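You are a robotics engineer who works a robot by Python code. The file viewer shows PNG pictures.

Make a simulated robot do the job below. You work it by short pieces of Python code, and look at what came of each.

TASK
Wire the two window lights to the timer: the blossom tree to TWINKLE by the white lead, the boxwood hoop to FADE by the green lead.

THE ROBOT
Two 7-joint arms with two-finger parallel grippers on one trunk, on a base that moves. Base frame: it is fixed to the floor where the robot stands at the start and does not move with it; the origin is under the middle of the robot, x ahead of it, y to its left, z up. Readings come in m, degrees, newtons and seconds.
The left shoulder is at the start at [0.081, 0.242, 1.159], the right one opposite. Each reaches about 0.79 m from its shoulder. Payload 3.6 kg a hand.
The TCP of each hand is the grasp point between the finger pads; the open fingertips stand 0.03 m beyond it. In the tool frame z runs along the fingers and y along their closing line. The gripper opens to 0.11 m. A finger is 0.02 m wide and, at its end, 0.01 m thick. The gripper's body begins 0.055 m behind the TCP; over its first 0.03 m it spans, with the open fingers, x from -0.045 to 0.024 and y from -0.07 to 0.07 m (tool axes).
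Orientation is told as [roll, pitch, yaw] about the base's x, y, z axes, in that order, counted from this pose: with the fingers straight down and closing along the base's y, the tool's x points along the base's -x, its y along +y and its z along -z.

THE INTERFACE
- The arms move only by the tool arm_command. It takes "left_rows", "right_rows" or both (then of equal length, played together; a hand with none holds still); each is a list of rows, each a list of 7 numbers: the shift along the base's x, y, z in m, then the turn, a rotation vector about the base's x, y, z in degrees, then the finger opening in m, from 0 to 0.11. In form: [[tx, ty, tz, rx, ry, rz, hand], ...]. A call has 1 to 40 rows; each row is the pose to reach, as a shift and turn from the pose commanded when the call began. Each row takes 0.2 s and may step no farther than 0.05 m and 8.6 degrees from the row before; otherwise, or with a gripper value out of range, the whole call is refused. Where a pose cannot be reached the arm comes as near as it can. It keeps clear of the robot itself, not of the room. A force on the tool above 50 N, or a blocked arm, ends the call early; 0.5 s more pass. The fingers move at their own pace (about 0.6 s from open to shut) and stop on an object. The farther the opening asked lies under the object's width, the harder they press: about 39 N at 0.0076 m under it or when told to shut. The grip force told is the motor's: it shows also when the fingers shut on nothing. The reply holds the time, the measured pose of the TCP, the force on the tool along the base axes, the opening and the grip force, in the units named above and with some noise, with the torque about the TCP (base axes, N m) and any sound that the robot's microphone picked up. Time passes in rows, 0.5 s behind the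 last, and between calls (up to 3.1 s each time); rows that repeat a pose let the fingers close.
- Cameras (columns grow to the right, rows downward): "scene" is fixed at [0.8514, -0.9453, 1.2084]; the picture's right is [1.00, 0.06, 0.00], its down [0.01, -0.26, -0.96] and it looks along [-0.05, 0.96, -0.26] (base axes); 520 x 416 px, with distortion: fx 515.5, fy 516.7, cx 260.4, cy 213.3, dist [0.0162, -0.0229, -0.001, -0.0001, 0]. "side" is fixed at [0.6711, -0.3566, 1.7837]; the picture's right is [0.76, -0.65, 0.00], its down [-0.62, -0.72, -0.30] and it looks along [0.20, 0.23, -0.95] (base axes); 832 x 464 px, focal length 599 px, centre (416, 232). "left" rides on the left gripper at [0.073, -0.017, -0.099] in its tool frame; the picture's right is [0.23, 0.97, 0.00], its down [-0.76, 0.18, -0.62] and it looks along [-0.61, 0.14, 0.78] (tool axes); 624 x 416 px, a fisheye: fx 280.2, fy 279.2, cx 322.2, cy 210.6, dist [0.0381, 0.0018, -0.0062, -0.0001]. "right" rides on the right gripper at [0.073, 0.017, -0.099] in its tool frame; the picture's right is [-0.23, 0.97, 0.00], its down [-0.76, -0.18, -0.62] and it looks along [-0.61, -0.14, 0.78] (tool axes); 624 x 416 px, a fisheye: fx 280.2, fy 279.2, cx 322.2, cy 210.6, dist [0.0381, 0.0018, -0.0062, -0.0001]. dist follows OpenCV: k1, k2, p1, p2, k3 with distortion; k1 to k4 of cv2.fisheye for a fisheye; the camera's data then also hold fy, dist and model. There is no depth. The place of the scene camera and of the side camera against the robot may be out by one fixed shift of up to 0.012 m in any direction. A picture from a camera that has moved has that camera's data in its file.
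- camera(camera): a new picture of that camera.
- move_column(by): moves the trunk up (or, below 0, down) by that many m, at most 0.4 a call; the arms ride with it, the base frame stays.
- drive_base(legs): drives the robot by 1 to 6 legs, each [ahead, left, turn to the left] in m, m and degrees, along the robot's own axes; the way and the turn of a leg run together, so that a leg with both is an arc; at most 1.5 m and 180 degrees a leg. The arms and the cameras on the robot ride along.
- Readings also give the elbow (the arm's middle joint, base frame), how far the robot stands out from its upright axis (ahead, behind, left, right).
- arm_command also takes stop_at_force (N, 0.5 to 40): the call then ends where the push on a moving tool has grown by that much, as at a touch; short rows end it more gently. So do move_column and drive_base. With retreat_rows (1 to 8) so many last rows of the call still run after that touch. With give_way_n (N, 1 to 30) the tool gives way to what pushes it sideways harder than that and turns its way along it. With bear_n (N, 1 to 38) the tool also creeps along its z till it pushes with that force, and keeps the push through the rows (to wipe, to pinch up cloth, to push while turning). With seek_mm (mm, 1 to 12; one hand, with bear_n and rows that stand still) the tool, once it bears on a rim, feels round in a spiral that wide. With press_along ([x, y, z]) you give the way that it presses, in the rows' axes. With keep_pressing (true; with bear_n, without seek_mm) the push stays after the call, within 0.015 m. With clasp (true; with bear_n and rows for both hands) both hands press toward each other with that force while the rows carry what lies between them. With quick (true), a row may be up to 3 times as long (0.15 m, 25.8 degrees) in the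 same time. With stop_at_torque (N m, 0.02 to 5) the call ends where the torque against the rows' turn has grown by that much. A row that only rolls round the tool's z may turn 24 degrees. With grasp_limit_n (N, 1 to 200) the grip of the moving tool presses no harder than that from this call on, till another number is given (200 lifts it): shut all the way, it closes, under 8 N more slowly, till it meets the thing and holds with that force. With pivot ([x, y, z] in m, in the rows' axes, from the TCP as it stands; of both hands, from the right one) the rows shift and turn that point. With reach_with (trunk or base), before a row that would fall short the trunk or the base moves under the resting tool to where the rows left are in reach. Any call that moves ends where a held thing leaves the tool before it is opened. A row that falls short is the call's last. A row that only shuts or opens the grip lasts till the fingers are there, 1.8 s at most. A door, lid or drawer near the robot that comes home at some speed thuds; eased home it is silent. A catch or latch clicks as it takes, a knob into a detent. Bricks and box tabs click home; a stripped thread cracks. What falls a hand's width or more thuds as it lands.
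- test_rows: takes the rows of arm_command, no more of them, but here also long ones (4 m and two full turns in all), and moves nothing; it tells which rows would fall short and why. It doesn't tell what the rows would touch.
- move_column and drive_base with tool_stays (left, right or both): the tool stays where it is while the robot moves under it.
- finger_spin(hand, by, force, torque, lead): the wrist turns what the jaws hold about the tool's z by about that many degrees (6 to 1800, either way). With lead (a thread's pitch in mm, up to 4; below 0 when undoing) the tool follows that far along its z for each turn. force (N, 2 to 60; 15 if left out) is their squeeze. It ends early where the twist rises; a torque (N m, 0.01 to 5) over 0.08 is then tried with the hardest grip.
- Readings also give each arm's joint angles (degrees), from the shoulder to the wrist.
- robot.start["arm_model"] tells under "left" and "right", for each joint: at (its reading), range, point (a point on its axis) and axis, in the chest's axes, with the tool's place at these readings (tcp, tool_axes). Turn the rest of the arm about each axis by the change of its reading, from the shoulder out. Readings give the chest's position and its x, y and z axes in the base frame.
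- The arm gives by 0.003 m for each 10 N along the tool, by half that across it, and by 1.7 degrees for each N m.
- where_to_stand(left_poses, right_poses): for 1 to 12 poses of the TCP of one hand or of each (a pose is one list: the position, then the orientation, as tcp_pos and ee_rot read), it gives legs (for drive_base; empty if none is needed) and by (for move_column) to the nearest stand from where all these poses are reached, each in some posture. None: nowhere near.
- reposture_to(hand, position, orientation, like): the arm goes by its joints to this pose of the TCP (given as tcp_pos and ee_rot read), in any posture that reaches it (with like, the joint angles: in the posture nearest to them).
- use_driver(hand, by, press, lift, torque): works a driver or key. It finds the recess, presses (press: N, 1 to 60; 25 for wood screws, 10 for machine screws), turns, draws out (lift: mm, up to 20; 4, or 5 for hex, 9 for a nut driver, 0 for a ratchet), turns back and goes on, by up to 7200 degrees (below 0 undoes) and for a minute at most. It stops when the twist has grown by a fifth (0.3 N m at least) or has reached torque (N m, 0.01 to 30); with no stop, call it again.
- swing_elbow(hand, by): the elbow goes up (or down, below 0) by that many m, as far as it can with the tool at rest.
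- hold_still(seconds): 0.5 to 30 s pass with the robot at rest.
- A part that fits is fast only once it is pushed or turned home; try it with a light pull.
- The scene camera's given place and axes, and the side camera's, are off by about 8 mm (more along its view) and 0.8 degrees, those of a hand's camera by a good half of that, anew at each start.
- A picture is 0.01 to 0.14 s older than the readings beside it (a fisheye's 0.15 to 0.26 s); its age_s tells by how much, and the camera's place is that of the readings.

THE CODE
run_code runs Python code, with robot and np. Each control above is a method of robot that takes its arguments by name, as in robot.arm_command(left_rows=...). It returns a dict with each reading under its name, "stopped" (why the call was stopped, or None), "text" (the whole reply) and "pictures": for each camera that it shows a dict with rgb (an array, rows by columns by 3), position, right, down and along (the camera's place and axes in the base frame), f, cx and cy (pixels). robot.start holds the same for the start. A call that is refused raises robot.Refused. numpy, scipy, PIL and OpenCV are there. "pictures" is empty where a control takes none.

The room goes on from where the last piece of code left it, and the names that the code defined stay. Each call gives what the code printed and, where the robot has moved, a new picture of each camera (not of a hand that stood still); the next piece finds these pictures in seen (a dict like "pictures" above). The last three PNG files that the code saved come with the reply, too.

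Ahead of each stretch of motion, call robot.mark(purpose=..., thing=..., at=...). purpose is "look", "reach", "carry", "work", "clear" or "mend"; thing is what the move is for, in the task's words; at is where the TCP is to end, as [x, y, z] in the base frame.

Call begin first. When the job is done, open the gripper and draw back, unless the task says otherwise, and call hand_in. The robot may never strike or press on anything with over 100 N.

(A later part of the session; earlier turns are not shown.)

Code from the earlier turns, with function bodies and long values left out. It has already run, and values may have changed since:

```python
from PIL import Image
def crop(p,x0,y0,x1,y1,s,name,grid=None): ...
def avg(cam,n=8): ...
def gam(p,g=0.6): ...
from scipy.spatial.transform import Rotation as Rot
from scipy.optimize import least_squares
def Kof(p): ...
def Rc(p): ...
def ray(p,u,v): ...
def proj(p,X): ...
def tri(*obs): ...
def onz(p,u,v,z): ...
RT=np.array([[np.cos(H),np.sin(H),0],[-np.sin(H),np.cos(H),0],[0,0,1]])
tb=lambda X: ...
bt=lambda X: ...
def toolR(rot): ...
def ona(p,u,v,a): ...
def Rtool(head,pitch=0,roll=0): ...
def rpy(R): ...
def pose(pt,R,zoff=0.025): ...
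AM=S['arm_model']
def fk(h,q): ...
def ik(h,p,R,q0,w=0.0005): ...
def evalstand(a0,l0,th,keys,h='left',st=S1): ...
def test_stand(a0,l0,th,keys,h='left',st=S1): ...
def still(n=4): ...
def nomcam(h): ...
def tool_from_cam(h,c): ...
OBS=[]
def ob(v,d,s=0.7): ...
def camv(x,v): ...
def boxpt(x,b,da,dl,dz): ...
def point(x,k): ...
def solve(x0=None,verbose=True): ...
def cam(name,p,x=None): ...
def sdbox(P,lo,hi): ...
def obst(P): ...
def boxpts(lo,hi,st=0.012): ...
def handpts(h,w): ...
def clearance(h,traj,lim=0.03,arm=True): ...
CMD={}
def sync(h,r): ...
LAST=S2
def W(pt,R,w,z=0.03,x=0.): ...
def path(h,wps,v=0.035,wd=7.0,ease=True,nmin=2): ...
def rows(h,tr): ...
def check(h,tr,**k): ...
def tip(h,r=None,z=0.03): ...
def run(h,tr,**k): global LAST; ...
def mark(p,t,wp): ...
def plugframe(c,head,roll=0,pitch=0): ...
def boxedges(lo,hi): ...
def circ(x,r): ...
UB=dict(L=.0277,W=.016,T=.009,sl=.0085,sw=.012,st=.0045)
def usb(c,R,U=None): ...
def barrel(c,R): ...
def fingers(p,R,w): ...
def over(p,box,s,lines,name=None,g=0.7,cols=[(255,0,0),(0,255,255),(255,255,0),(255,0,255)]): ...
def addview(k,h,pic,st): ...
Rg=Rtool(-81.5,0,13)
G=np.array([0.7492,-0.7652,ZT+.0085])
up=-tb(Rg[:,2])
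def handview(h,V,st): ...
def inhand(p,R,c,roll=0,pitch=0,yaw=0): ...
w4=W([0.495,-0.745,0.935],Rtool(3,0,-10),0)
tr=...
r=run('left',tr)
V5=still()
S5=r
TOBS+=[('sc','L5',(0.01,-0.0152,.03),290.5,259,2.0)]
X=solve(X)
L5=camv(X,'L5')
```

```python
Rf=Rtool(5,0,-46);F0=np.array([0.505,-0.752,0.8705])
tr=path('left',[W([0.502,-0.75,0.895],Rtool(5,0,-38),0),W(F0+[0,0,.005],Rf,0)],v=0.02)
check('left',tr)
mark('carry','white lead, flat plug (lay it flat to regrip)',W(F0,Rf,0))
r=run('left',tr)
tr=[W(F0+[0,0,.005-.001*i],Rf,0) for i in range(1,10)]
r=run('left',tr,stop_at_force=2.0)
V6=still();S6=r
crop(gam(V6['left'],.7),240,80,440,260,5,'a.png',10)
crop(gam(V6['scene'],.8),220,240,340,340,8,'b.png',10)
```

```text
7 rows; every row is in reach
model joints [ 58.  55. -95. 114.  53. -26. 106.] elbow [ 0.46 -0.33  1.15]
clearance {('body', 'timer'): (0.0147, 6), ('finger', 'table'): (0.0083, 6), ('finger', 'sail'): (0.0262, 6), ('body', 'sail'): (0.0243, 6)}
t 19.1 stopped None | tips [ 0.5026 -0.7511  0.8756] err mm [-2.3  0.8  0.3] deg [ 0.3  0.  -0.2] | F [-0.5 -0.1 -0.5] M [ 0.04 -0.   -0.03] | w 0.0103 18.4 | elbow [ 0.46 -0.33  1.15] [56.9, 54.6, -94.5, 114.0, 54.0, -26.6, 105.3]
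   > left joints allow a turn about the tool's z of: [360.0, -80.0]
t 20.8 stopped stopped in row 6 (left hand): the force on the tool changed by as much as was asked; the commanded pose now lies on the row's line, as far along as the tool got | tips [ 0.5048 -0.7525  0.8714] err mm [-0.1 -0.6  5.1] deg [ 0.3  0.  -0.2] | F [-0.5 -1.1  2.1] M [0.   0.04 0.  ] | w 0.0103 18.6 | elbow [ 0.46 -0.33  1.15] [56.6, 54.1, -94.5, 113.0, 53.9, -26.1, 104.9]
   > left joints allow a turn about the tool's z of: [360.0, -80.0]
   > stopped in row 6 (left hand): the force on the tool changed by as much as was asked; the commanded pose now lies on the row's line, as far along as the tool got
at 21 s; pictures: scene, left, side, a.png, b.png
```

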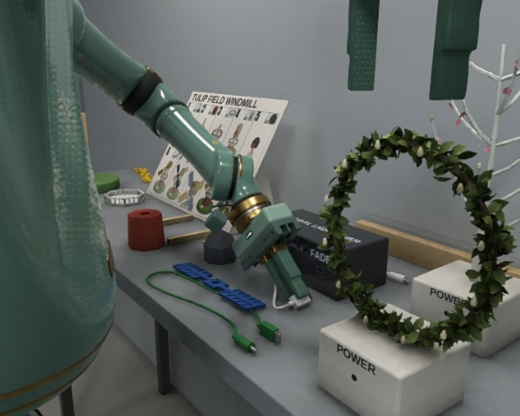

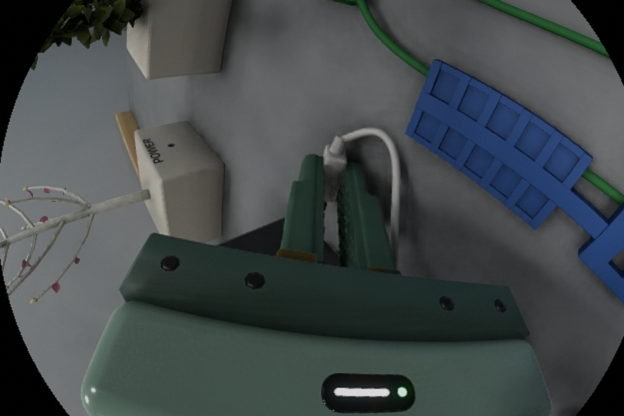

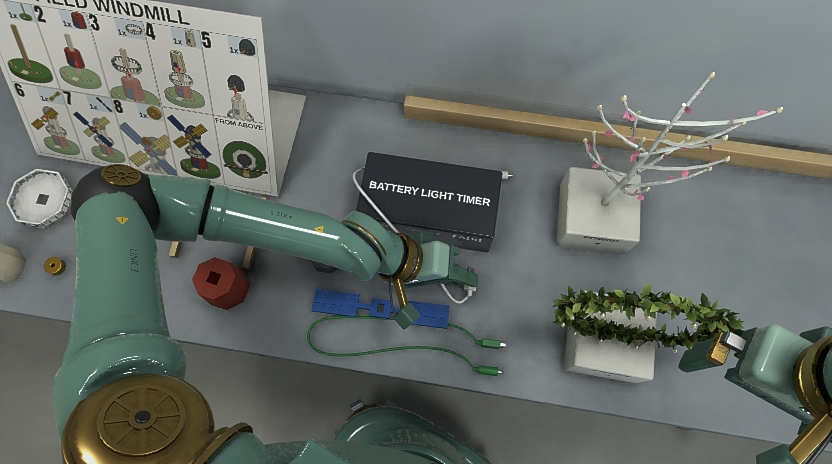

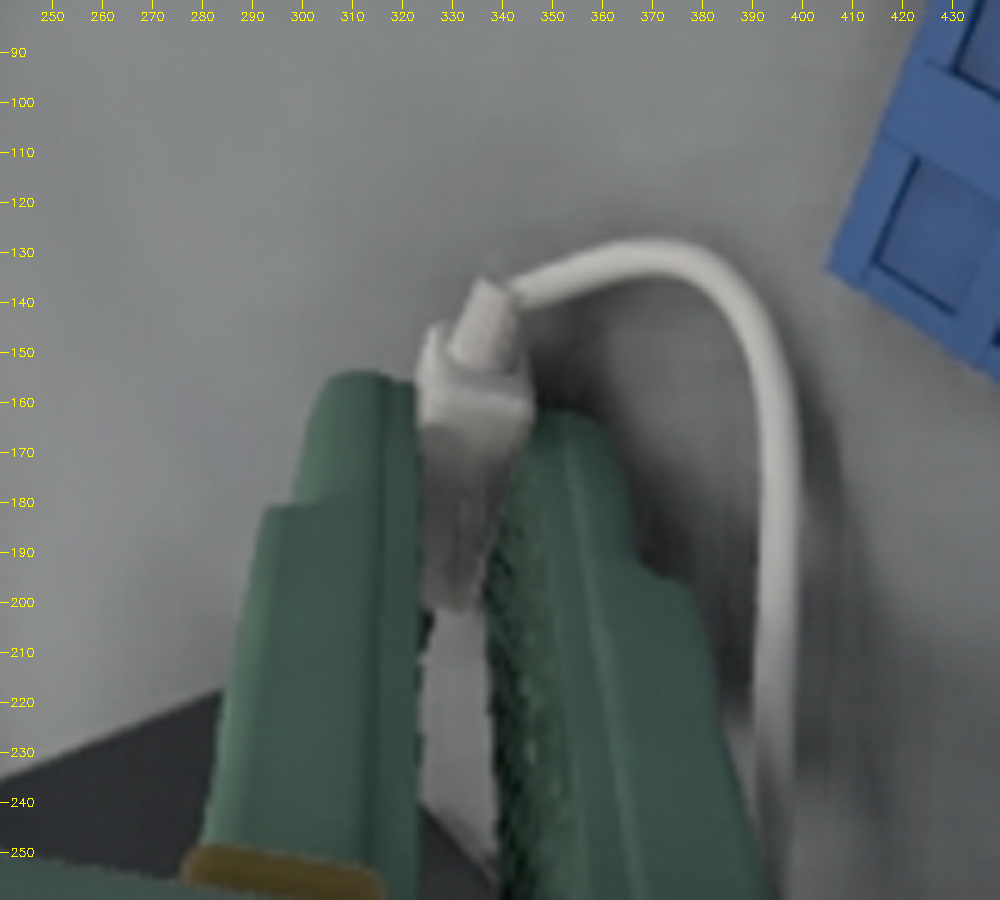

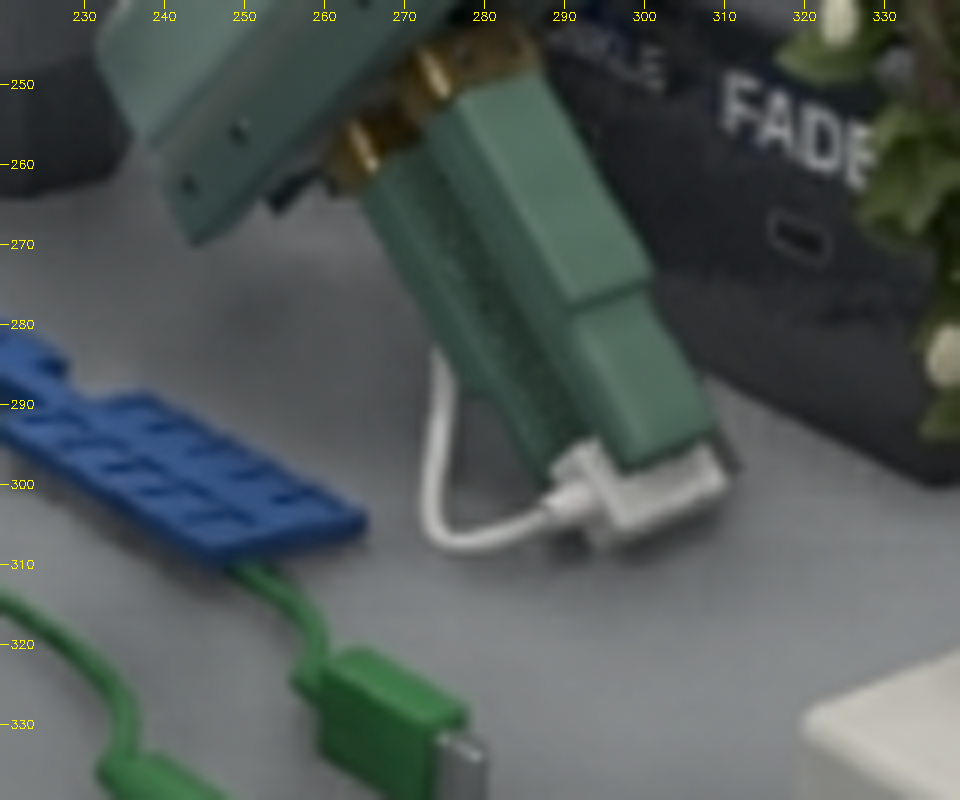

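```python
T0=tb(CMD['left'][0]+CMD['left'][1][:,2]*.03);Rf=CMD['left'][1];lf=np.array([-np.sin(np.radians(5)),np.cos(np.radians(5)),0]);Z=np.array([0,0,1.])
tr=[W(T0+Z*.0012,Rf,0.0),W(T0+Z*.0012,Rf,.0140),W(T0+lf*.006+Z*.0032,Rf,.018),W(T0+lf*.013+Z*.0065,Rf,.024)]
sv=list(CMD['left']);CMD['left']=list(tr[-1])
hov=W(T0*[1,1,0]+lf*.005+Z*.888,Rtool(5,0,0),.036)
tr+=path('left',[W(T0+lf*.014+Z*.016,Rtool(5,0,-25),.034),hov],wd=7.5);CMD['left']=sv
check('left',tr,arm=False)
mark('carry','white lead, flat plug (lay it flat to regrip)',hov)
r=run('left',tr)
V7=still();S7=r
crop(gam(V7['left'],.7),240,80,440,260,5,'a.png',10)
crop(gam(V7['scene'],.8),220,240,340,340,8,'b.png',10)
```

```text
12 rows; every row is in reach
clearance {('finger', 'table'): (0.0005, 1), ('finger', 'sail'): (0.0217, 4), ('body', 'timer'): (0.0147, 0), ('body', 'sail'): (0.022, 1)}
t 23.6 stopped None | tips [ 0.5037 -0.7479  0.8889] err mm [-0.8 -0.3  0.9] deg [-0.1 -0.3  0.2] | F [-0.6  0.4 -0.8] M [-0.04  0.02  0.  ] | w 0.0354 0.0 | elbow [ 0.53 -0.48  1.2 ] [80.7, 29.8, -104.6, 105.0, 97.0, -86.6, 131.5]
   > left joints allow a turn about the tool's z of: [300.0, -40.0]
at 24 s; pictures: scene, left, side, a.png, b.png
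```

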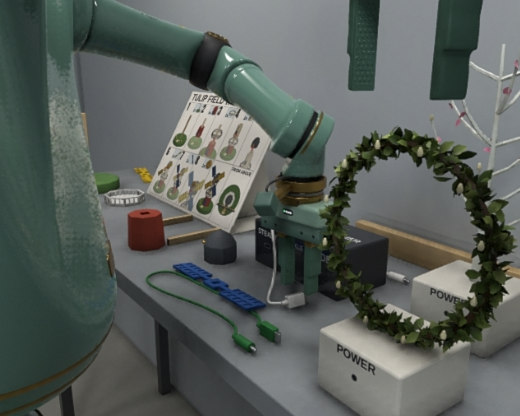

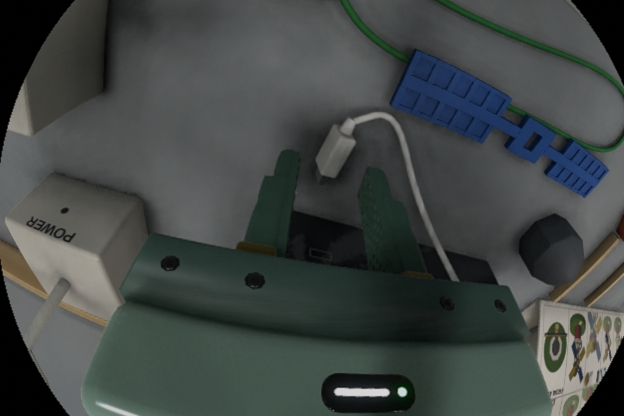

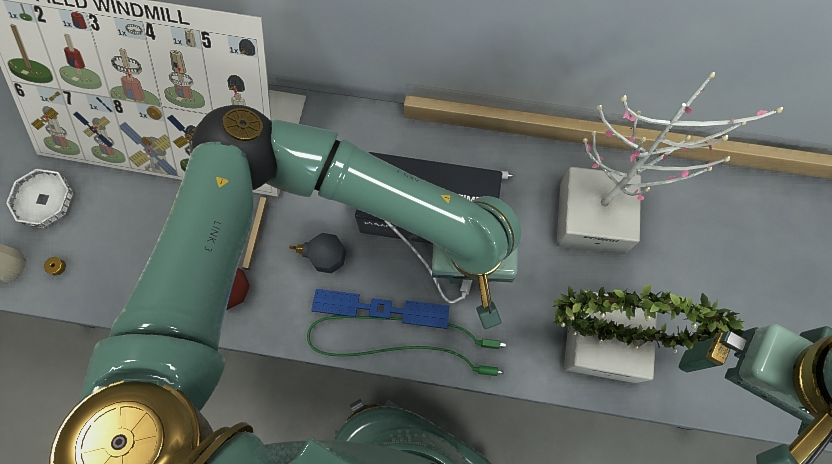

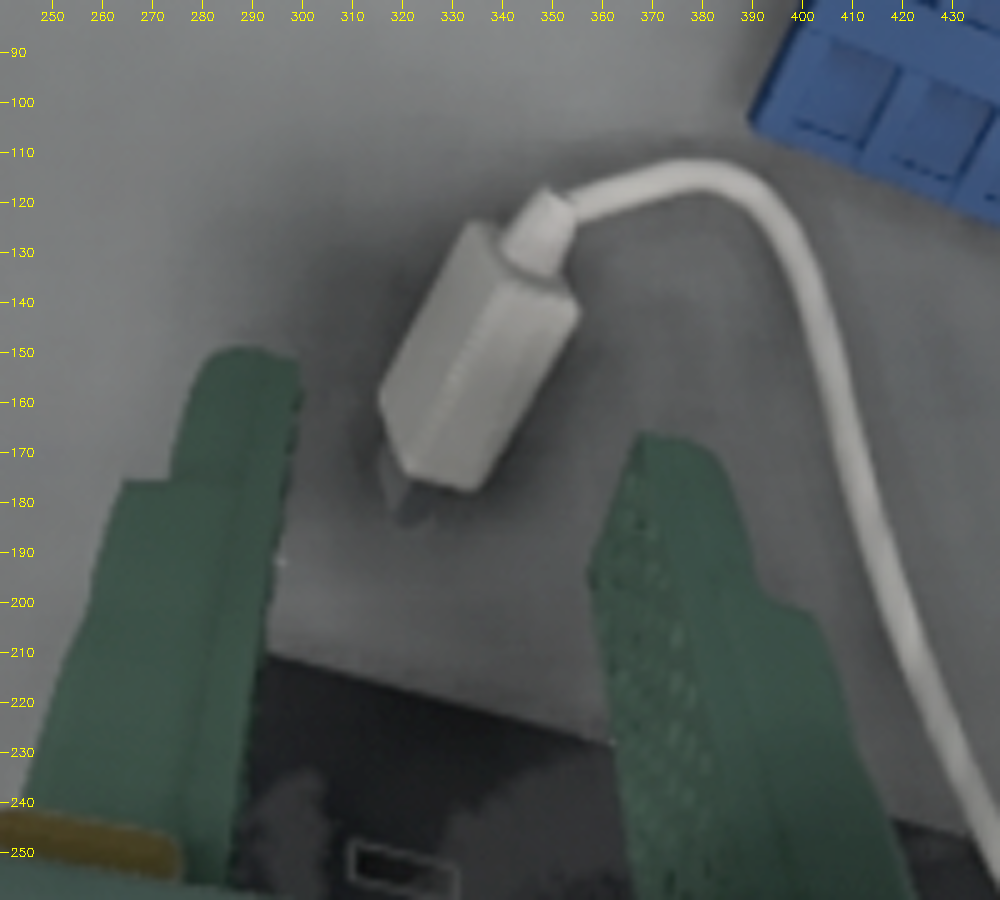

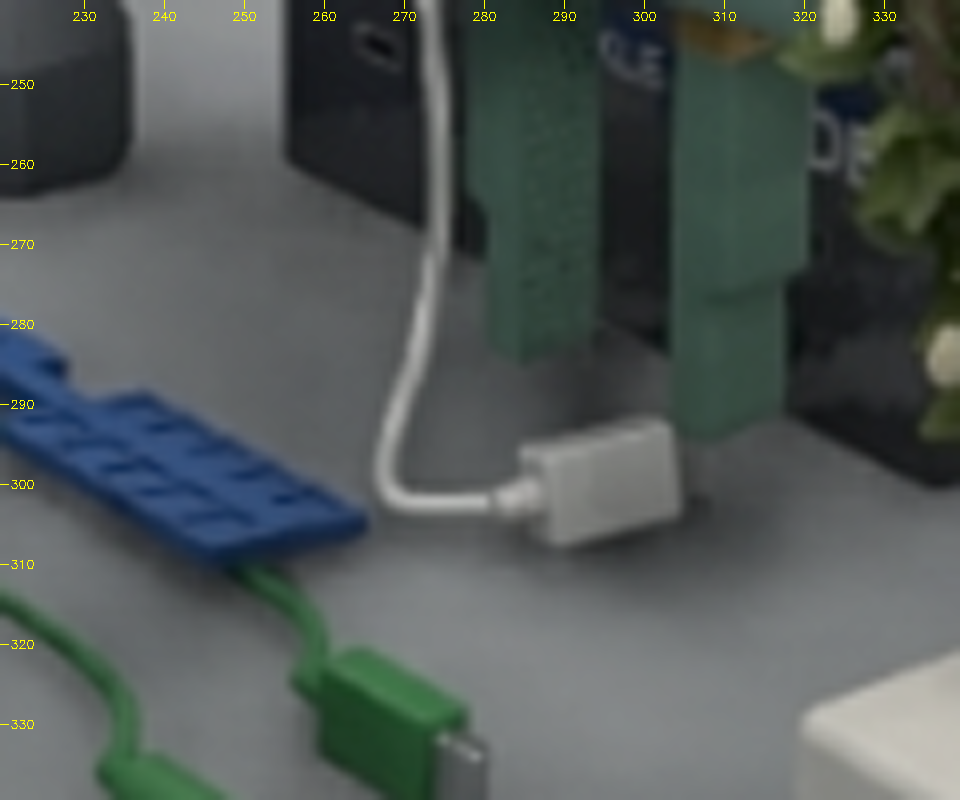

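```python
L7,p7,R7=handview('left',V7,S7);SC7=cam('scene',V7['scene']);SD7=cam('side',V7['side'])
def fitplug(obs,x0,dims=False):
    """obs: (camera,(sx,sy,sz),u,v) body corners"""
    def f(z):
        c,R=plugframe(z[:3],*z[3:6]);d=z[6:9] if dims else np.array([UB['L'],UB['W'],UB['T']])
        return np.concatenate([proj(C,bt(c+R@(np.array(s)*d/2)))[0]-[u,v] for C,s,u,v in obs])
    r=least_squares(f,list(x0)+([UB['L'],UB['W'],UB['T']] if dims else []),x_scale=[.001]*3+[1]*3+([.001]*3 if dims else []));return r.x,r.fun.round(1)
# plug frame with roll 90: +y is up, +z is to the plug's right
obs=[(L7,(-1,-1,1),333.5,123),(L7,(1,-1,1),315,160),(L7,(1,1,1),320.5,175),(L7,(1,1,-1),335,178.7),(L7,(-1,1,-1),356.3,141.3),(L7,(-1,1,1),342,135.7),
 (SC7,(-1,-1,1),288.7,308.3),(SC7,(1,-1,1),305,303.3),(SC7,(1,1,1),303.3,292.2),(SC7,(-1,1,1),287,297),(SC7,(-1,1,-1),284.3,295.3)]
z,e=fitplug(obs,[.505,-.747,.87,-10,70,0],True);print(z,e)
i1=over(L7,(290,100,390,200),6,[usb(*plugframe(z[:3],*z[3:6]))]);i2=over(SC7,(265,270,325,330),10,[usb(*plugframe(z[:3],*z[3:6]))])
Image.fromarray(np.hstack([i1,i2])).save('a.png')
crop(V7['side'],340,140,530,330,5,'b.png',20)
c,R=plugframe(z[:3],*z[3:6]);print('lowest',min((c+R@(np.array([a,b,d])*z[6:9]/2))[2] for a in(-1,1) for b in(-1,1) for d in(-1,1)))
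```

```text
[ 0.5013 -0.7461  0.8659 -7.187  76.4224  2.4389  0.0276  0.0172  0.0098] [ 0.4  0.  -0.1 -0.1  0.2 -0.1 -0.1  0.   0.2 -0.3 -0.1  0.   0.6 -0.1  0.2  0.   0.3 -0.3  0.7 -0.4 -0.1  0.2]
lowest 0.855785830876606
at 24 s; pictures: a.png, b.png
```

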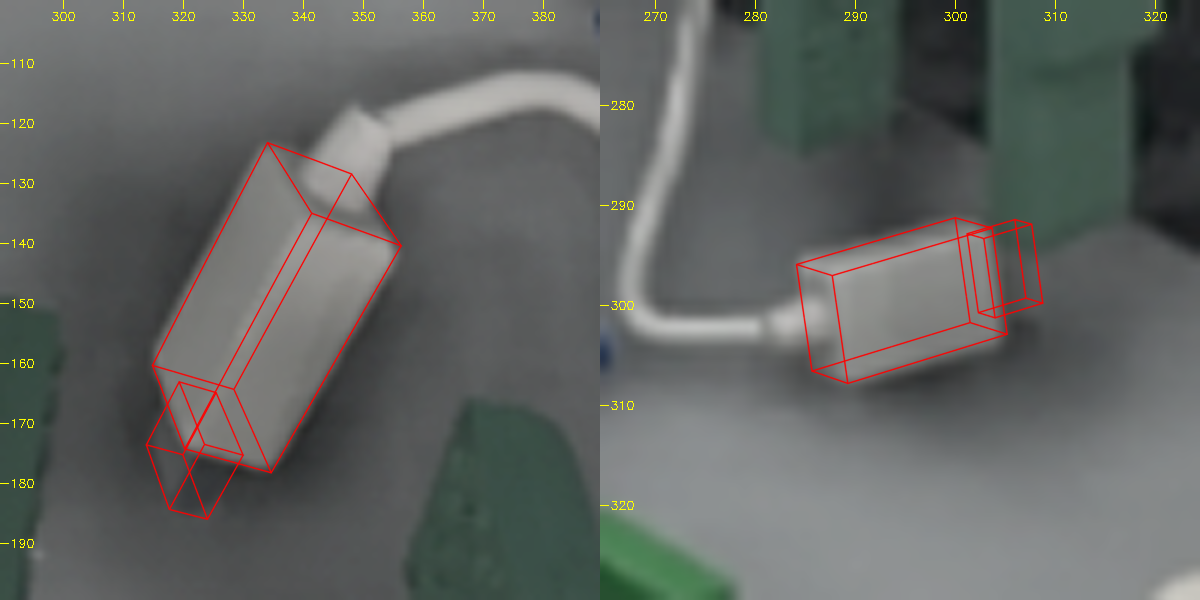

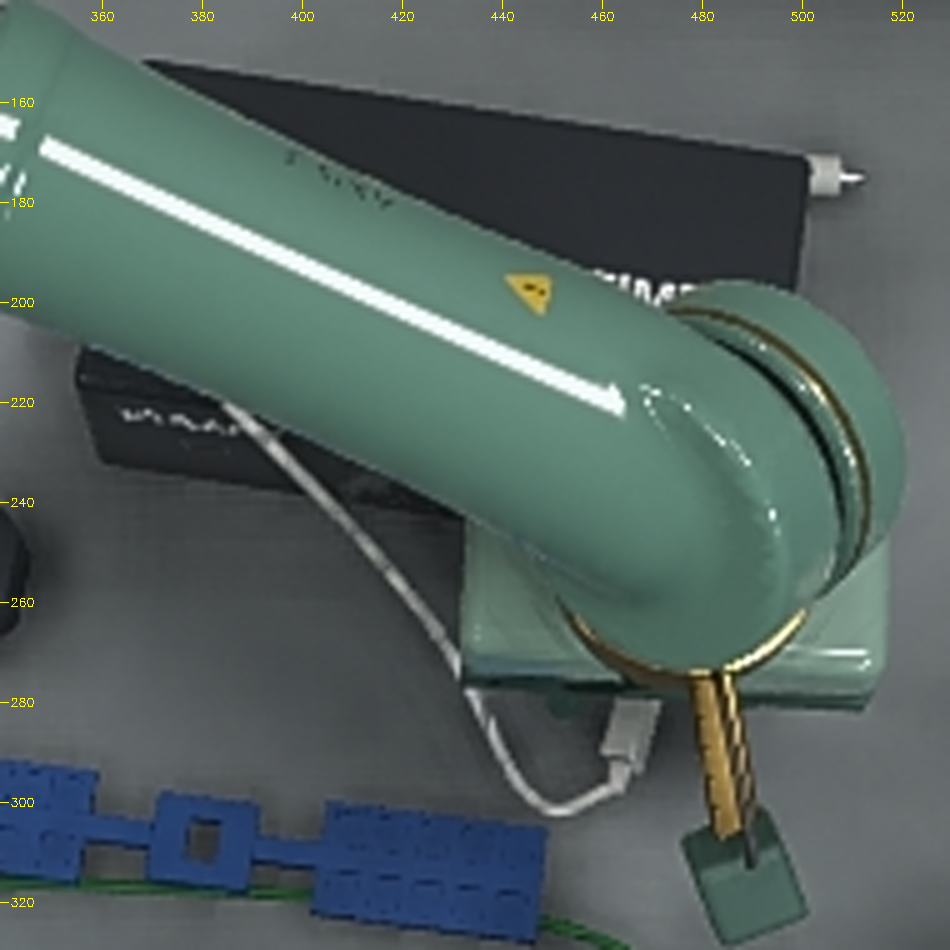

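```python
UB.update(L=.028,W=.0175,T=.010)
print(LAST['robot x, y, heading'],LAST['chest position'],LAST['trunk travel left (down, up)'])
Rch0=Rot.from_euler('z',-18.8,degrees=True).as_matrix()@np.array(LAST['chest axes']).T;pch0=np.array([0.0284,0,LAST['chest position'][2]])
B0=np.array(LAST['chest position'])*[1,1,0]-Rot.from_euler('z',18.8,degrees=True).apply([0.0284,0,0]);print('base',B0,tb(B0))
FL=np.diag([-1,1,-1.])
def Ry(d): return Rot.from_euler('y',d,degrees=True).as_matrix()
def Rx(d): return Rot.from_euler('x',d,degrees=True).as_matrix()
def poseA(c,Rp,xa=.0135,ya=-.004):
    """left hand on the flat faces, front part"""
    R=RT.T@Rp@Rx(-90)@FL;return bt(c+Rp@np.array([xa,ya,0]))-R[:,2]*.03,R
def poseB(c,Rp,ph=25,xc=.003,zc=-.004,back=0):
    """right hand on the narrow sides, rear part; (xc,zc) is the front corner of its fingertips"""
    R=RT.T@Rp@Ry(-ph)@FL;return bt(c+Rp@np.array([xc,0,zc]))-R@np.array([-.01,0,.03+back]),R
def ikworld(h,p,R,st,q0):
    Rb=Rot.from_euler('z',st[2],degrees=True).as_matrix();pb=bt([st[0],st[1],0])
    q,e=ik(h,Rch0.T@(Rb.T@(p-pb)-pch0),Rch0.T@Rb.T@R,q0);J=tb((fk(h,q)[2]@Rch0.T+pch0)@Rb.T+pb)
    cl=min(min(d.min() for d in obst(np.linspace(J[3],J[5],8)).values())-.05,9)
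    return q,e,J[3],cl
def items(ph,hc,hh,lean):
    ho=plugframe(hc,hh,90-lean)
    wb=W([0.694,-0.775,.862],Rtool(-88,5,-8),0);trr=W([0.566,-0.935,.893],Rtool(2,5,-45),0)
    return [('right','hoB',*poseB(*ho,ph)),('right','tw',*poseB(*plugframe([.545,-.669,.896],0),ph)),('right','fade',*poseB(*plugframe([.545,-.735,.896],0),ph)),
      ('right','gbar',*W([.377,-.795,.862],Rtool(-88,5,0),0)[:2]),('right','hoop',*W([.375,-.962,.893],Rtool(0,20,0),0)[:2]),
      ('left','hoA',*poseA(*ho)),('left','wbar',*wb[:2]),('left','tree',*trr[:2]),('left','gusb',*W([.416,-.808,.864],Rtool(-88,0,0),0)[:2])]
b=tb(B0)
for st in [(b[0],b[1],18.8),(b[0],b[1],30),(b[0],b[1],40),(b[0]+.02,b[1]-.03,30)]:
    print(np.round(st,3));q={'left':np.array(LAST['left_joint angles']),'right':np.array(LAST['right_joint angles'])}
    for h,n,p,R in items(25,[.46,-.68,.98],-10,50):
        q[h],e,el,cl=ikworld(h,p,R,st,q[h]);print('  ',h,n,q[h].round(0),'err',round(e,2),'elbow',el.round(2),'forearm clear',round(cl,3))
```

```text
[0.5223, -0.4736, 18.6] [0.5518, -0.4677, 1.2782] [-0.391, 0.372]
base [ 0.5249 -0.4769  0.    ] [ 0.0919 -0.7032  0.    ]
[ 0.092 -0.703 18.8  ]
   right hoB [  86.    5. -111.  115. -164.   57.  -64.] err 1.01 elbow [ 0.33 -1.06  1.22] forearm clear 0.044
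   right tw [  82.  -21. -115.   72. -143.   74. -114.] err 0.0 elbow [ 0.35 -0.92  1.2 ] forearm clear 0.036
   right fade [  85.  -10. -117.   83. -144.   71. -111.] err 0.0 elbow [ 0.35 -0.98  1.22] forearm clear 0.008
   right gbar [  74.    4. -108.  103. -146.   98.  -38.] err 0.0 elbow [ 0.32 -1.05  1.16] forearm clear 0.02
   right hoop [  99.   32. -137.  130. -161.   64.  -99.] err 0.0 elbow [ 0.25 -1.18  1.28] forearm clear 0.075
   left hoA [ 63.  74. -89. 127. 109. -34.  53.] err 0.0 elbow [ 0.42 -0.26  1.22] forearm clear 0.146
   left wbar [ 74.   8. -88.  28. 117. -89. -21.] err 0.0 elbow [ 0.5  -0.59  1.17] forearm clear 0.027
   left tree [ 38.  13. -49.  84.  62. -64.  86.] err 0.0 elbow [ 0.42 -0.52  1.03] forearm clear 0.053
   left gusb [  55.   17.  -84.  104.   90. -114.   55.] err 0.0 elbow [ 0.47 -0.52  1.09] forearm clear 0.001
[ 0.092 -0.703 30.   ]
   right hoB [  92.   13. -114.  122. -164.   60.  -55.] err 2.4 elbow [ 0.39 -1.05  1.25] forearm clear 0.03
   right tw [  90.  -12. -122.   83. -140.   71.  -98.] err 0.0 elbow [ 0.4  -0.91  1.24] forearm clear 0.037
   right fade [  92.   -2. -124.   94. -144.   69.  -95.] err 0.0 elbow [ 0.41 -0.97  1.25] forearm clear 0.009
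   right gbar [  78.   14. -113.  112. -143.   93.  -24.] err 0.0 elbow [ 0.38 -1.05  1.18] forearm clear -0.002
   right hoop [ 101.   44. -142.  137. -164.   67.  -95.] err 1.11 elbow [ 0.3  -1.19  1.28] forearm clear 0.061
   left hoA [ 57.  57. -77. 118. 111. -49.  56.] err 0.0 elbow [ 0.38 -0.26  1.17] forearm clear 0.146
   left wbar [ 72. -12. -56.  11.  82. -88. -32.] err 2.87 elbow [ 0.45 -0.61  1.18] forearm clear 0.062
   left tree [ 35. -10. -35.  70.  57. -74.  68.] err 0.0 elbow [ 0.34 -0.57  1.03] forearm clear 0.053
   left gusb [  46.    3.  -74.   94.   86. -127.   46.] err 0.0 elbow [ 0.39 -0.52  1.05] forearm clear 0.001
[ 0.092 -0.703 40.   ]
   right hoB [  98.   19. -120.  128. -164.   63.  -46.] err 3.6 elbow [ 0.44 -1.02  1.28] forearm clear 0.037
   right tw [  95.   -5. -127.   93. -140.   70.  -85.] err 0.0 elbow [ 0.45 -0.9   1.26] forearm clear 0.053
   right fade [  97.    6. -130.  103. -146.   69.  -83.] err 0.0 elbow [ 0.45 -0.96  1.27] forearm clear 0.019
   right gbar [  80.   22. -116.  120. -144.   90.  -13.] err 0.0 elbow [ 0.42 -1.04  1.19] forearm clear -0.025
   right hoop [ 101.   60. -144.  142. -164.   70. -100.] err 2.58 elbow [ 0.31 -1.21  1.27] forearm clear 0.044
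   left hoA [ 57.  42. -72. 108. 114. -62.  57.] err 0.0 elbow [ 0.35 -0.28  1.13] forearm clear 0.144
   left wbar [ 71. -21. -53.  11.  73. -82. -35.] err 5.88 elbow [ 0.41 -0.6   1.18] forearm clear 0.079
   left tree [ 44. -17. -47.  54.  64. -65.  62.] err 0.0 elbow [ 0.34 -0.57  1.06] forearm clear 0.053
   left gusb [  54.   -5.  -84.   85.   88. -116.   37.] err 0.0 elbow [ 0.38 -0.52  1.08] forearm clear 0.001
[ 0.112 -0.733 30.   ]
   right hoB [ 103.   -1. -123.  121. -164.   60.  -36.] err 2.67 elbow [ 0.43 -1.    1.31] forearm clear 0.051
   right tw [  91.  -18. -124.   82. -137.   71.  -94.] err 0.0 elbow [ 0.42 -0.91  1.24] forearm clear 0.039
   right fade [  93.   -8. -125.   94. -143.   70.  -91.] err 0.0 elbow [ 0.43 -0.97  1.25] forearm clear 0.009
   right gbar [  78.    8. -114.  112. -143.   94.  -19.] err 0.0 elbow [ 0.4  -1.05  1.18] forearm clear -0.018
   right hoop [ 105.   30. -147.  139. -164.   68.  -81.] err 1.78 elbow [ 0.36 -1.17  1.3 ] forearm clear 0.047
   left hoA [ 58.  64. -80. 123. 113. -46.  52.] err 0.0 elbow [ 0.38 -0.26  1.18] forearm clear 0.146
   left wbar [ 73.  -9. -72.  11. 100. -91. -32.] err 0.68 elbow [ 0.47 -0.63  1.18] forearm clear 0.035
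   left tree [ 32.  -2. -41.  81.  60. -75.  74.] err 0.0 elbow [ 0.36 -0.56  1.01] forearm clear 0.053
   left gusb [  48.   10.  -79.  103.   89. -124.   51.] err 0.0 elbow [ 0.42 -0.52  1.05] forearm clear 0.001
at 24 s; pictures: none, as the robot has not moved
```

```python
def fastfk_prep(h):
    m=AM[h];ax=np.array(m['axis'],float);ax/=np.linalg.norm(ax,axis=1)[:,None]
    Ks=[np.array([[0,-a[2],a[1]],[a[2],0,-a[0]],[-a[1],a[0],0]]) for a in ax]
    return ax,Ks,np.array(m['point'],float),np.array(m['at'],float),np.array(m['tcp'],float),Rot.from_matrix(np.array(m['tool_axes']).T).as_matrix(),np.array(m['range'],float)
FP={h:fastfk_prep(h) for h in('left','right')}
def fk2(h,q):
    ax,Ks,pt,at,tcp,Rt,_=FP[h];R=np.eye(3);t=np.zeros(3);P=[];Ax=[]
    for i in range(7):
        P.append(R@pt[i]+t);Ax.append(R@ax[i]);a=np.radians(q[i]-at[i]);Ri=np.eye(3)+np.sin(a)*Ks[i]+(1-np.cos(a))*Ks[i]@Ks[i]
        t=t+R@(pt[i]-Ri@pt[i]);R=R@Ri
    return R@tcp+t,R@Rt,np.array(P),np.array(Ax)
def ik(h,p,R,q0,w=None):
    lo,hi=FP[h][6].T;q=np.array(q0,float)
    for it in range(25):
        a,b,P,Ax=fk2(h,q);e=np.r_[p-a,0.2*Rot.from_matrix(R@b.T).as_rotvec()]
        if np.linalg.norm(e)<1e-4: break
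        J=np.vstack([np.cross(Ax,a-P).T,0.2*Ax.T]);wt=np.ones(7)
        for _ in range(3):
            dq=np.degrees(wt*(J.T@np.linalg.solve((J*wt)@J.T+1e-5*np.eye(6),e)))
            m=np.where(dq>0,hi-q,q-lo);wt=np.clip(m/15,1e-3,1)**2
        dq*=min(1,10/np.abs(dq).max());q=np.clip(q+dq,lo,hi)
    return q,np.linalg.norm(e)*100
def sim(h,tr,q,st=None):
    st=st or LAST;Rc_=np.array(st['chest axes']).T;pc=np.array(st['chest position']);lo,hi=FP[h][6].T;mg=99;em=0;cl=9
    for p,R,w in tr:
        q,e=ik(h,Rc_.T@(p-pc),Rc_.T@R,q);em=max(em,e);mg=min(mg,np.minimum(q-lo,hi-q).min());J=tb(fk2(h,q)[2]@Rc_.T+pc)
        P=np.vstack([np.linspace(J[3],J[5],7),tb([p+R@[.083,.019,-.112]])]);rr=np.r_[[.05]*6,.058,.022]
        cl=min(cl,min((d-rr).min() for d in obst(P).values()))
    return q,round(em,2),round(mg,1),round(cl,3),J[3]
def frm(h,start,wps,**k):
    sv=CMD[h];CMD[h]=list(start);t_=path(h,wps,**k);CMD[h]=sv;return t_
qR=np.array(LAST['right_joint angles']);qL=np.array(LAST['left_joint angles']);out=[]
for hh in(-25,-10,5,20):
  for lean in(50,62):
    for ph in(20,32):
      for hc in([.46,-.68,.98],[.44,-.72,.99]):
        ho=plugframe(hc,hh,90-lean);A_=(*poseA(*ho),0);Bp=(*poseB(*ho,ph,back=.04),.03);B_=(*poseB(*ho,ph),.03)
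        t1=path('right',[W([.36,-.86,1.15],Rtool(-15,ph/2,10),.06),Bp,B_]);q1,e1,m1,c1,el=sim('right',t1,qR)
        t2=frm('right',B_,[(*poseB(*plugframe([.545,-.669,.896],0),ph),0)]);q2,e2,m2,c2,el2=sim('right',t2,q1)
        t3=frm('right',B_,[(*poseB(*plugframe([.545,-.735,.896],0),ph),0)]);q3,e3,m3,c3,el3=sim('right',t3,q1)
        ql,e4,m4,c4,ell=sim('left',path('left',[A_]),qL)
        print(hh,lean,ph,hc,'R',q1.round(0),e1,m1,c1,'tw',e2,m2,c2,'fade',e3,m3,c3,'L',ql[4:].round(0),e4,m4,c4)
```

```text
-25 50 20 [0.46, -0.68, 0.98] R [ 109.  -11. -128.  115. -164.   53.  -20.] 2.37 0.0 0.079 tw 0.67 0.0 0.039 fade 0.85 0.0 0.039 L [128. -51.  36.] 0.0 23.4 0.077
-25 50 20 [0.44, -0.72, 0.99] R [ 103.    5. -124.  124. -164.   60.  -36.] 4.19 0.0 0.068 tw 2.14 0.0 0.038 fade 2.43 0.0 0.036 L [118. -48.  48.] 0.01 21.4 0.074
-25 50 32 [0.46, -0.68, 0.98] R [ 114.  -23. -128.  114. -164.   67.  -14.] 2.12 0.0 0.122 tw 1.56 0.0 0.045 fade 1.62 0.0 0.042 L [128. -51.  36.] 0.0 23.4 0.077
-25 50 32 [0.44, -0.72, 0.99] R [ 122.  -23. -131.  122. -164.   66.   -5.] 4.29 0.0 0.129 tw 2.19 0.0 0.045 fade 2.3 0.0 0.042 L [118. -48.  48.] 0.01 21.4 0.074
-25 62 20 [0.46, -0.68, 0.98] R [  86.   -4. -107.  111. -161.   81.  -66.] 0.0 3.0 0.054 tw 0.0 1.4 0.035 fade 0.0 6.1 0.011 L [147. -51.  15.] 0.01 17.0 0.077
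-25 62 20 [0.44, -0.72, 0.99] R [  90.    3. -109.  121. -162.   81.  -63.] 0.0 1.9 0.068 tw 0.0 1.2 0.036 fade 0.0 5.1 0.014 L [137. -46.  25.] 0.01 23.8 0.075
-25 62 32 [0.46, -0.68, 0.98] R [ 104.  -19. -122.  112. -163.   80.  -37.] 0.0 1.3 0.108 tw 0.01 0.9 0.041 fade 0.0 2.8 0.036 L [147. -51.  15.] 0.01 17.0 0.077
-25 62 32 [0.44, -0.72, 0.99] R [ 113.  -18. -127.  122. -164.   76.  -26.] 0.01 0.4 0.123 tw 0.01 0.8 0.042 fade 0.0 1.9 0.038 L [137. -46.  25.] 0.01 23.8 0.075
-10 50 20 [0.46, -0.68, 0.98] R [  71.   10.  -97.  114. -161.   63.  -86.] 0.0 2.5 0.04 tw 0.0 1.9 0.018 fade 0.0 5.4 0.003 L [109. -34.  53.] 0.01 16.7 0.079
-10 50 20 [0.44, -0.72, 0.99] R [  70.   19.  -96.  123. -162.   65.  -89.] 0.01 2.4 0.052 tw 0.0 2.2 0.016 fade 0.0 4.8 0.0 L [ 92. -34.  73.] 0.0 13.2 0.076
-10 50 32 [0.46, -0.68, 0.98] R [ 106.   -2. -129.  119. -164.   56.  -38.] 8.29 0.0 0.056 tw 6.05 0.0 0.042 fade 6.39 0.0 0.038 L [109. -34.  53.] 0.01 16.7 0.079
-10 50 32 [0.44, -0.72, 0.99] R [  95.   19. -118.  128. -164.   66.  -62.] 10.23 0.0 0.053 tw 7.84 0.0 0.042 fade 8.51 0.0 0.036 L [ 92. -34.  73.] 0.0 13.2 0.076
-10 62 20 [0.46, -0.68, 0.98] R [  79.    3. -100.  111. -157.   75.  -90.] 0.0 7.1 0.041 tw 0.0 2.1 0.026 fade 0.0 9.7 0.002 L [139. -29.  15.] 0.01 19.3 0.077
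-10 62 20 [0.44, -0.72, 0.99] R [  79.   11. -100.  121. -158.   77.  -90.] 0.0 6.2 0.056 tw 0.01 2.2 0.024 fade 0.0 8.5 0.001 L [119. -22.  35.] 0.0 16.9 0.075
-10 62 32 [0.46, -0.68, 0.98] R [ 115.  -21. -130.  115. -164.   57.  -25.] 0.09 0.0 0.112 tw 0.0 0.6 0.043 fade 0.01 1.0 0.04 L [139. -29.  15.] 0.01 19.3 0.077
-10 62 32 [0.44, -0.72, 0.99] R [ 112.   -8. -129.  124. -164.   63.  -37.] 2.61 0.0 0.095 tw 0.74 0.0 0.043 fade 1.01 0.0 0.039 L [119. -22.  35.] 0.0 16.9 0.075
5 50 20 [0.46, -0.68, 0.98] R [  67.   13.  -90.  110. -141.   58. -116.] 0.0 9.4 0.015 tw 0.0 2.9 0.008 fade 0.0 14.2 -0.004 L [ 66. -25.  96.] 0.0 8.8 0.078
5 50 20 [0.44, -0.72, 0.99] R [  67.   21.  -89.  118. -140.   59. -117.] 0.0 8.6 0.016 tw 0.0 3.0 0.008 fade 0.0 14.5 -0.005 L [ 53. -34. 117.] 0.0 5.3 0.075
5 50 32 [0.46, -0.68, 0.98] R [  70.   14. -100.  115. -164.   55.  -92.] 1.21 0.0 0.038 tw 1.2 0.0 0.029 fade 1.0 0.0 0.017 L [ 66. -25.  96.] 0.0 8.8 0.078
5 50 32 [0.44, -0.72, 0.99] R [  66.   23.  -95.  124. -164.   59.  -99.] 0.9 0.0 0.044 tw 1.26 0.0 0.036 fade 1.07 0.0 0.016 L [ 53. -34. 117.] 0.0 5.3 0.075
5 62 20 [0.46, -0.68, 0.98] R [  76.    7.  -96.  109. -145.   68. -112.] 0.0 9.2 0.03 tw 0.0 2.7 0.019 fade 0.0 13.9 -0.002 L [73.  2. 71.] 0.0 12.5 0.078
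5 62 20 [0.44, -0.72, 0.99] R [  76.   15.  -95.  118. -145.   70. -113.] 0.0 9.3 0.041 tw 0.0 2.8 0.017 fade 0.0 14.2 -0.003 L [ 36. -14. 114.] 0.0 8.9 0.076
5 62 32 [0.46, -0.68, 0.98] R [  94.   -0. -118.  115. -164.   57.  -69.] 0.01 0.1 0.056 tw 0.0 1.0 0.041 fade 0.0 2.3 0.028 L [73.  2. 71.] 0.0 12.5 0.078
5 62 32 [0.44, -0.72, 0.99] R [  87.   13. -111.  124. -164.   64.  -84.] 1.08 0.0 0.06 tw 0.07 0.0 0.041 fade 0.15 0.0 0.027 L [ 36. -14. 114.] 0.0 8.9 0.076
20 50 20 [0.46, -0.68, 0.98] R [  68.   13.  -88.  102. -120.   57. -145.] 0.01 9.1 -0.014 tw 0.0 3.0 -0.01 fade 0.0 14.5 -0.012 L [ 27. -36. 145.] 0.0 1.5 0.077
20 50 20 [0.44, -0.72, 0.99] R [  68.   21.  -87.  110. -119.   58. -146.] 0.01 9.1 -0.017 tw 0.0 3.1 -0.012 fade 0.0 14.7 -0.015 L [ 25. -46. 156.] 0.57 0.0 0.075
20 50 32 [0.46, -0.68, 0.98] R [  66.   16.  -92.  110. -141.   48. -124.] 0.01 5.0 0.007 tw 0.0 3.8 0.012 fade 0.0 3.2 0.004 L [ 27. -36. 145.] 0.0 1.5 0.077
20 50 32 [0.44, -0.72, 0.99] R [  66.   24.  -91.  118. -139.   49. -126.] 0.01 3.8 0.009 tw 0.01 3.1 0.011 fade 0.0 2.7 0.004 L [ 25. -46. 156.] 0.57 0.0 0.075
20 62 20 [0.46, -0.68, 0.98] R [  75.    8.  -93.  104. -130.   65. -136.] 0.0 9.2 0.011 tw 0.0 2.9 0.01 fade 0.0 14.3 -0.004 L [-11. -21. 165.] 0.0 5.4 0.076
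20 62 20 [0.44, -0.72, 0.99] R [  76.   16.  -92.  113. -130.   66. -137.] 0.0 9.1 0.019 tw 0.0 3.1 0.01 fade 0.0 14.6 -0.005 L [ -1. -34. 162.] 0.01 1.7 0.074
20 62 32 [0.46, -0.68, 0.98] R [  73.   11.  -98.  112. -151.   59. -118.] 0.0 5.0 0.029 tw 0.0 4.1 0.021 fade 0.0 3.6 0.005 L [-11. -21. 165.] 0.0 5.4 0.076
20 62 32 [0.44, -0.72, 0.99] R [  73.   19.  -97.  121. -150.   60. -120.] 0.0 4.2 0.037 tw 0.01 3.3 0.022 fade 0.01 3.1 0.005 L [ -1. -34. 162.] 0.01 1.7 0.074
at 24 s; pictures: none, as the robot has not moved
```

```python
addview('L7','left',V7['left'],S7);addview('L6','left',V6['left'],S6)
crop(gam(V7['left'],.5),290,225,360,275,14,'a.png',10)
i1=over(SC7,(265,255,325,310),10,[fingers(p7,R7,.0354)])
L6,p6,R6=handview('left',V6,S6)
i2=over(cam('scene',V6['scene']),(265,260,325,315),10,[fingers(p6,R6,.0103)])
Image.fromarray(np.hstack([i1,i2])).save('b.png')
i1=crop(gam(V7['left'],.8),30,180,110,250,7,'c.png',10);i2=crop(gam(V6['left'],.8),130,110,210,180,7,'c.png',10)
Image.fromarray(np.hstack([i1,i2])).save('c.png')
```

```text
at 24 s; pictures: a.png, b.png, c.png
```

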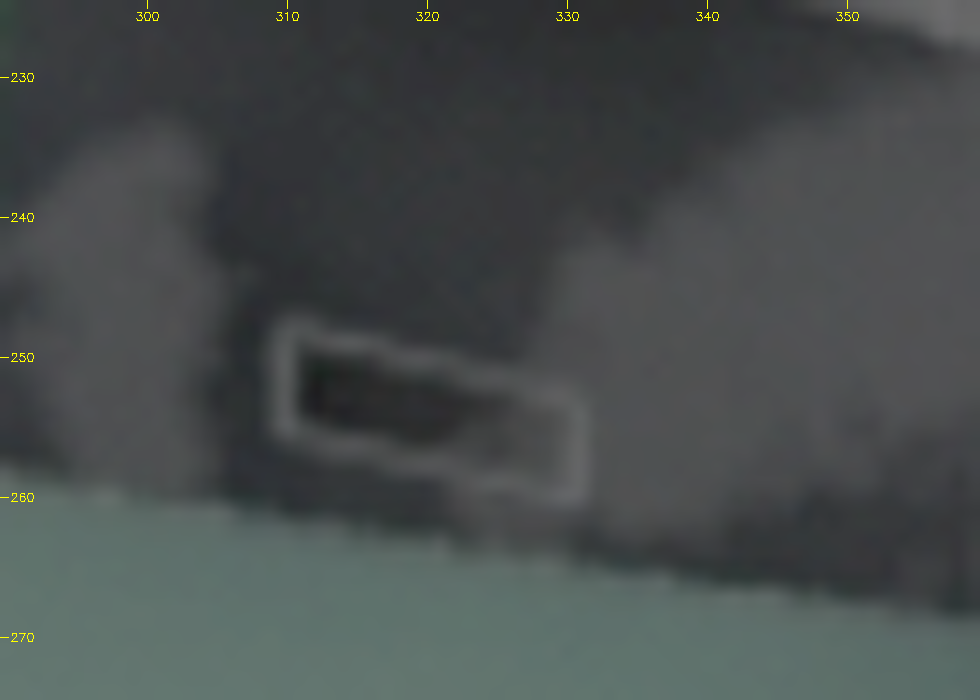

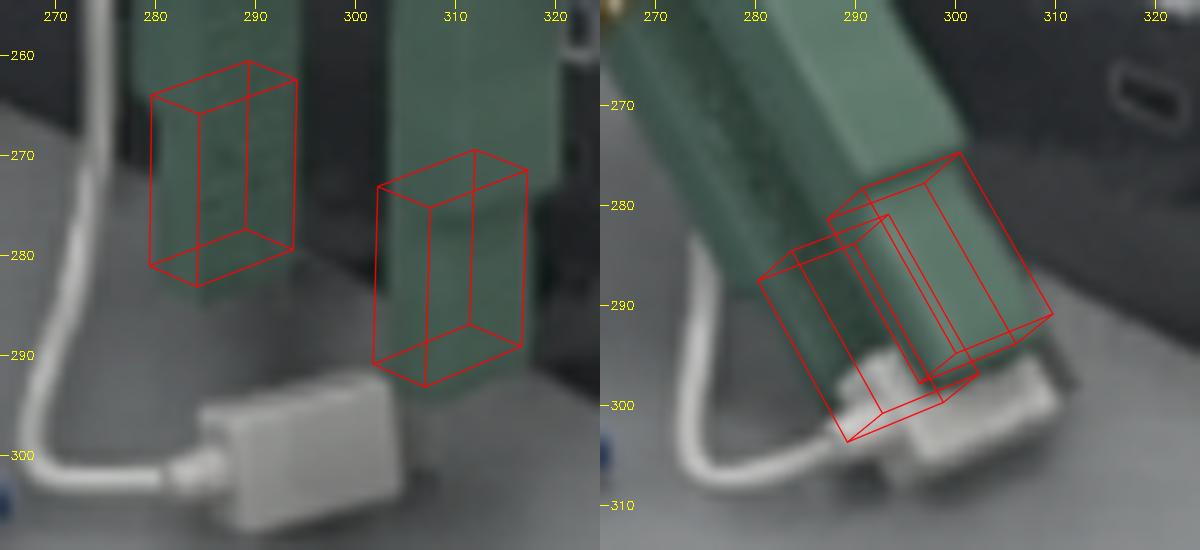

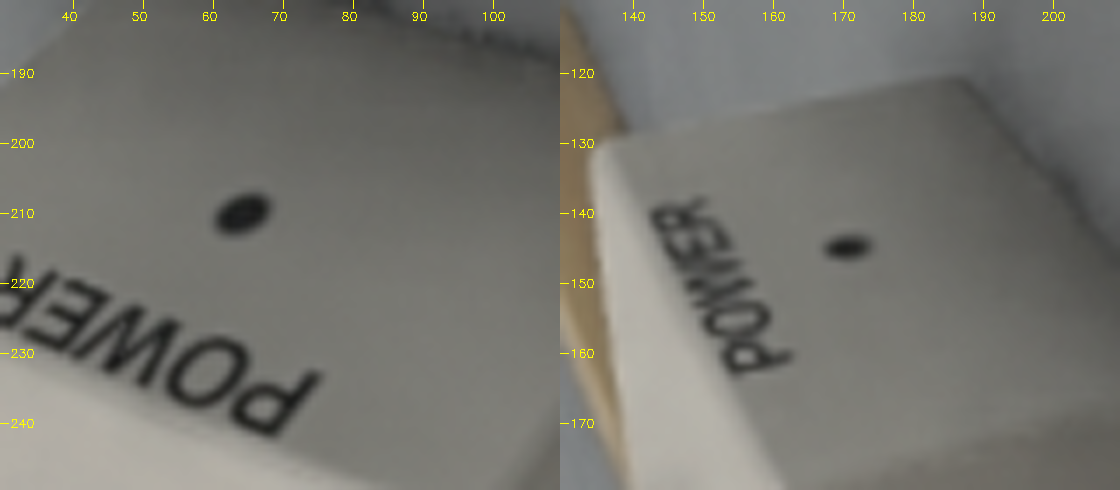

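```python
ob('L7',{'s_fa':(320.3,253.9),'s_tr':(64.3,210.2)},0.35);ob('L6',{'s_tr':(170.6,144.9)},0.35)
TOBS=[t for t in TOBS if not(t[0]=='sc' and t[1]=='L5')]
for v,p_,R_,V,w,dv in[('L7',p7,R7,V7,.0354,(0.9,1.7)),('L6',p6,R6,V6,.0103,(0.5,0.7))]:
    for s in(1,-1):
        xt=(0,s*(w/2+.005),.03);uv=proj(cam('scene',V['scene']),p_+R_@np.array(xt))[0]+dv;TOBS.append(('sc',v,xt,uv[0],uv[1],0.6))
OBS=[(o[0],o[1],o[2],o[3],o[4]*1.6 if o[1][:3] in('tm_','hp_','tr_') else o[4]) for o in OBS]
EXTRA=[lambda x:(x['zt'][0]-0.8603)/0.0007,lambda x:(x['s_tw'][1]-x['s_fa'][1])/0.0003,lambda x:(x['s_tw'][1]-x['s_st'][1])/0.0003,lambda x:(2*x['s_tw'][0]-x['s_st'][0]-x['s_fa'][0])/0.0005]
X=solve(X)
for k in['s_tw','s_fa','s_tr','s_hp']: print(k,tb(point(X,k)))
L7=camv(X,'L7');SC7=cam('scene',V7['scene'])
obs=[((L7 if i<6 else SC7),)+o[1:] for i,o in enumerate(obs)]
z,e=fitplug(obs,[.505,-.747,.87,-10,70,0],True);print(z,e)
```

```text
res sd tm_FLt [0.3 1.6]
  res sd tr_FRb [-2.7  1. ]
  res L2 tm_FLt [-0.9 -3.7]
  res L2 tr_BRt [-2.   1.4]
  res L3 tm_BRt [-1.9 -2.5]
  res L3 tr_FLb [-2.6 -0.4]
  res L3 hp_BRb [0.7 2.4]
c_scene [ 0.0046  0.0064  0.0153 -1.0817 -0.2934 -0.4498] +- [0.0016 0.0016 0.0017 0.13   0.1262 0.1559]
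c_side [ 0.0064  0.0022  0.0082  0.3554 -0.5105  0.0418] +- [0.0029 0.0028 0.0017 0.1732 0.1849 0.1419]
c_left [-0.0027 -0.0018 -0.0035  0.011  -0.55   -0.0641] +- [0.0005 0.0005 0.0006 0.1748 0.1732 0.1319]
c_right [-0.0042  0.0023  0.004   0.4603 -0.2802 -0.4368] +- [0.0005 0.0005 0.0006 0.178  0.1617 0.1309]
zt [0.8602] +- [0.0006]
tm [ 0.5571 -0.6718  0.2187  0.2058  0.1083  0.0773] +- [0.0008 0.0008 0.2833 0.0012 0.0011 0.0012]
hp [ 0.3928 -0.963  -0.7165  0.108   0.1087  0.0665] +- [0.0008 0.0008 0.4312 0.0011 0.001  0.0009]
tr [ 0.5872 -0.9348  1.7326  0.1074  0.1089  0.0671] +- [0.0007 0.0008 0.4881 0.0012 0.0014 0.001 ]
s_st [0.0675 0.0367] +- [0.0011 0.0009]
s_tw [0.0013 0.0369] +- [0.0008 0.0009]
s_fa [-0.0651  0.0373] +- [0.0009 0.0009]
s_hp [0.0006 0.0383] +- [0.0008 0.0012]
s_tr [-0.0005  0.0379] +- [0.0008 0.0008]
p_bat [ 0.7753 -0.6045  0.9002] +- [0.0011 0.0017 0.0019]
p_gu_rear [ 0.4134 -0.7726  0.8675] +- [0.0007 0.0008 0.0012]
p_gb_rear [ 0.3742 -0.7744  0.8645] +- [0.0009 0.0011 0.0014]
p_wu_rear [ 0.7455 -0.7445  0.8682] +- [0.0014 0.0008 0.0027]
p_wb_tip [ 0.7145 -0.7944  0.8648] +- [0.0011 0.0007 0.0019]
p_gb_tip [ 0.3757 -0.8188  0.8655] +- [0.0008 0.001  0.0013]
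p_sail1 [ 0.4624 -0.726   0.8635] +- [0.0007 0.0009 0.0013]
p_wb_rear [ 0.7067 -0.7499  0.8661] +- [0.0014 0.0007 0.0037]
s_tw [ 0.5571 -0.6704  0.897 ]
s_fa [ 0.5574 -0.7369  0.8975]
s_tr [ 0.5872 -0.9353  0.898 ]
s_hp [ 0.3928 -0.9624  0.8985]
[ 0.5    -0.7472  0.8683 -7.1254 76.2764  2.5693  0.0272  0.0171  0.0096] [ 0.5 -0.  -0.  -0.2  0.3 -0.2 -0.1  0.1  0.3 -0.3 -0.1 -0.   0.9 -0.1  0.3 -0.   0.3 -0.3  0.8 -0.4  0.1  0.2]
at 24 s; pictures: none, as the robot has not moved
```

```python
def settle(h,V,st,g=0.6):
    """pull the tracked command toward the measured pose"""
    _,p,R=handview(h,V,st);d=p-CMD[h][0];print('offset mm',(tb(d)*1000).round(1),'deg',tb(Rot.from_matrix(R@CMD[h][1].T).as_rotvec(degrees=True)).round(2));CMD[h][0]=CMD[h][0]+g*d
settle('left',V7,S7)
c,Rp=plugframe([0.4995,-0.747,0.8695],-7,84)
pA,RA=poseA(c,Rp,xa=.0135,ya=-.004)
tr=path('left',[(pA-RA[:,2]*.012,RA,.026),(pA,RA,.023)],v=0.012,nmin=3)+[(pA,RA,0.0)]
check('left',tr)
mark('mend','white lead, flat plug (grip for the hand-over)',tr[-1])
r=run('left',tr,grasp_limit_n=25)
V8=still();S8=r
L8,p8,R8=handview('left',V8,S8)
i1=over(L8,(290,100,390,200),6,[usb(*inhand(p8,R8,[.0135,0,.026],90))]);i2=over(cam('scene',V8['scene']),(265,265,325,325),10,[usb(*inhand(p8,R8,[.0135,0,.026],90))])
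Image.fromarray(np.hstack([i1,i2])).save('a.png')
```

```text
offset mm [ 0.2 -0.3  0.5] deg [-0.16 -0.28  0.15]
5 rows; every row is in reach
model joints [  75.   33. -102.  103.   91.  -79.  112.] elbow [ 0.52 -0.45  1.18]
clearance {('finger', 'table'): (0.0033, 3), ('body', 'timer'): (0.0115, 3), ('finger', 'timer'): (0.0299, 2)}
t 26.2 stopped None | tips [ 0.5128 -0.7485  0.8659] err mm [-0.1  0.7  0.3] deg [-0.2 -0.1 -0. ] | F [-1.1  0.1  0.6] M [0.02 0.01 0.  ] | w 0.01 22.9 | elbow [ 0.52 -0.45  1.18] [75.3, 33.6, -101.7, 103.7, 90.5, -78.7, 111.8]
   > left joints allow a turn about the tool's z of: [280.0, -60.0]
at 26 s; pictures: scene, left, side, a.png
```

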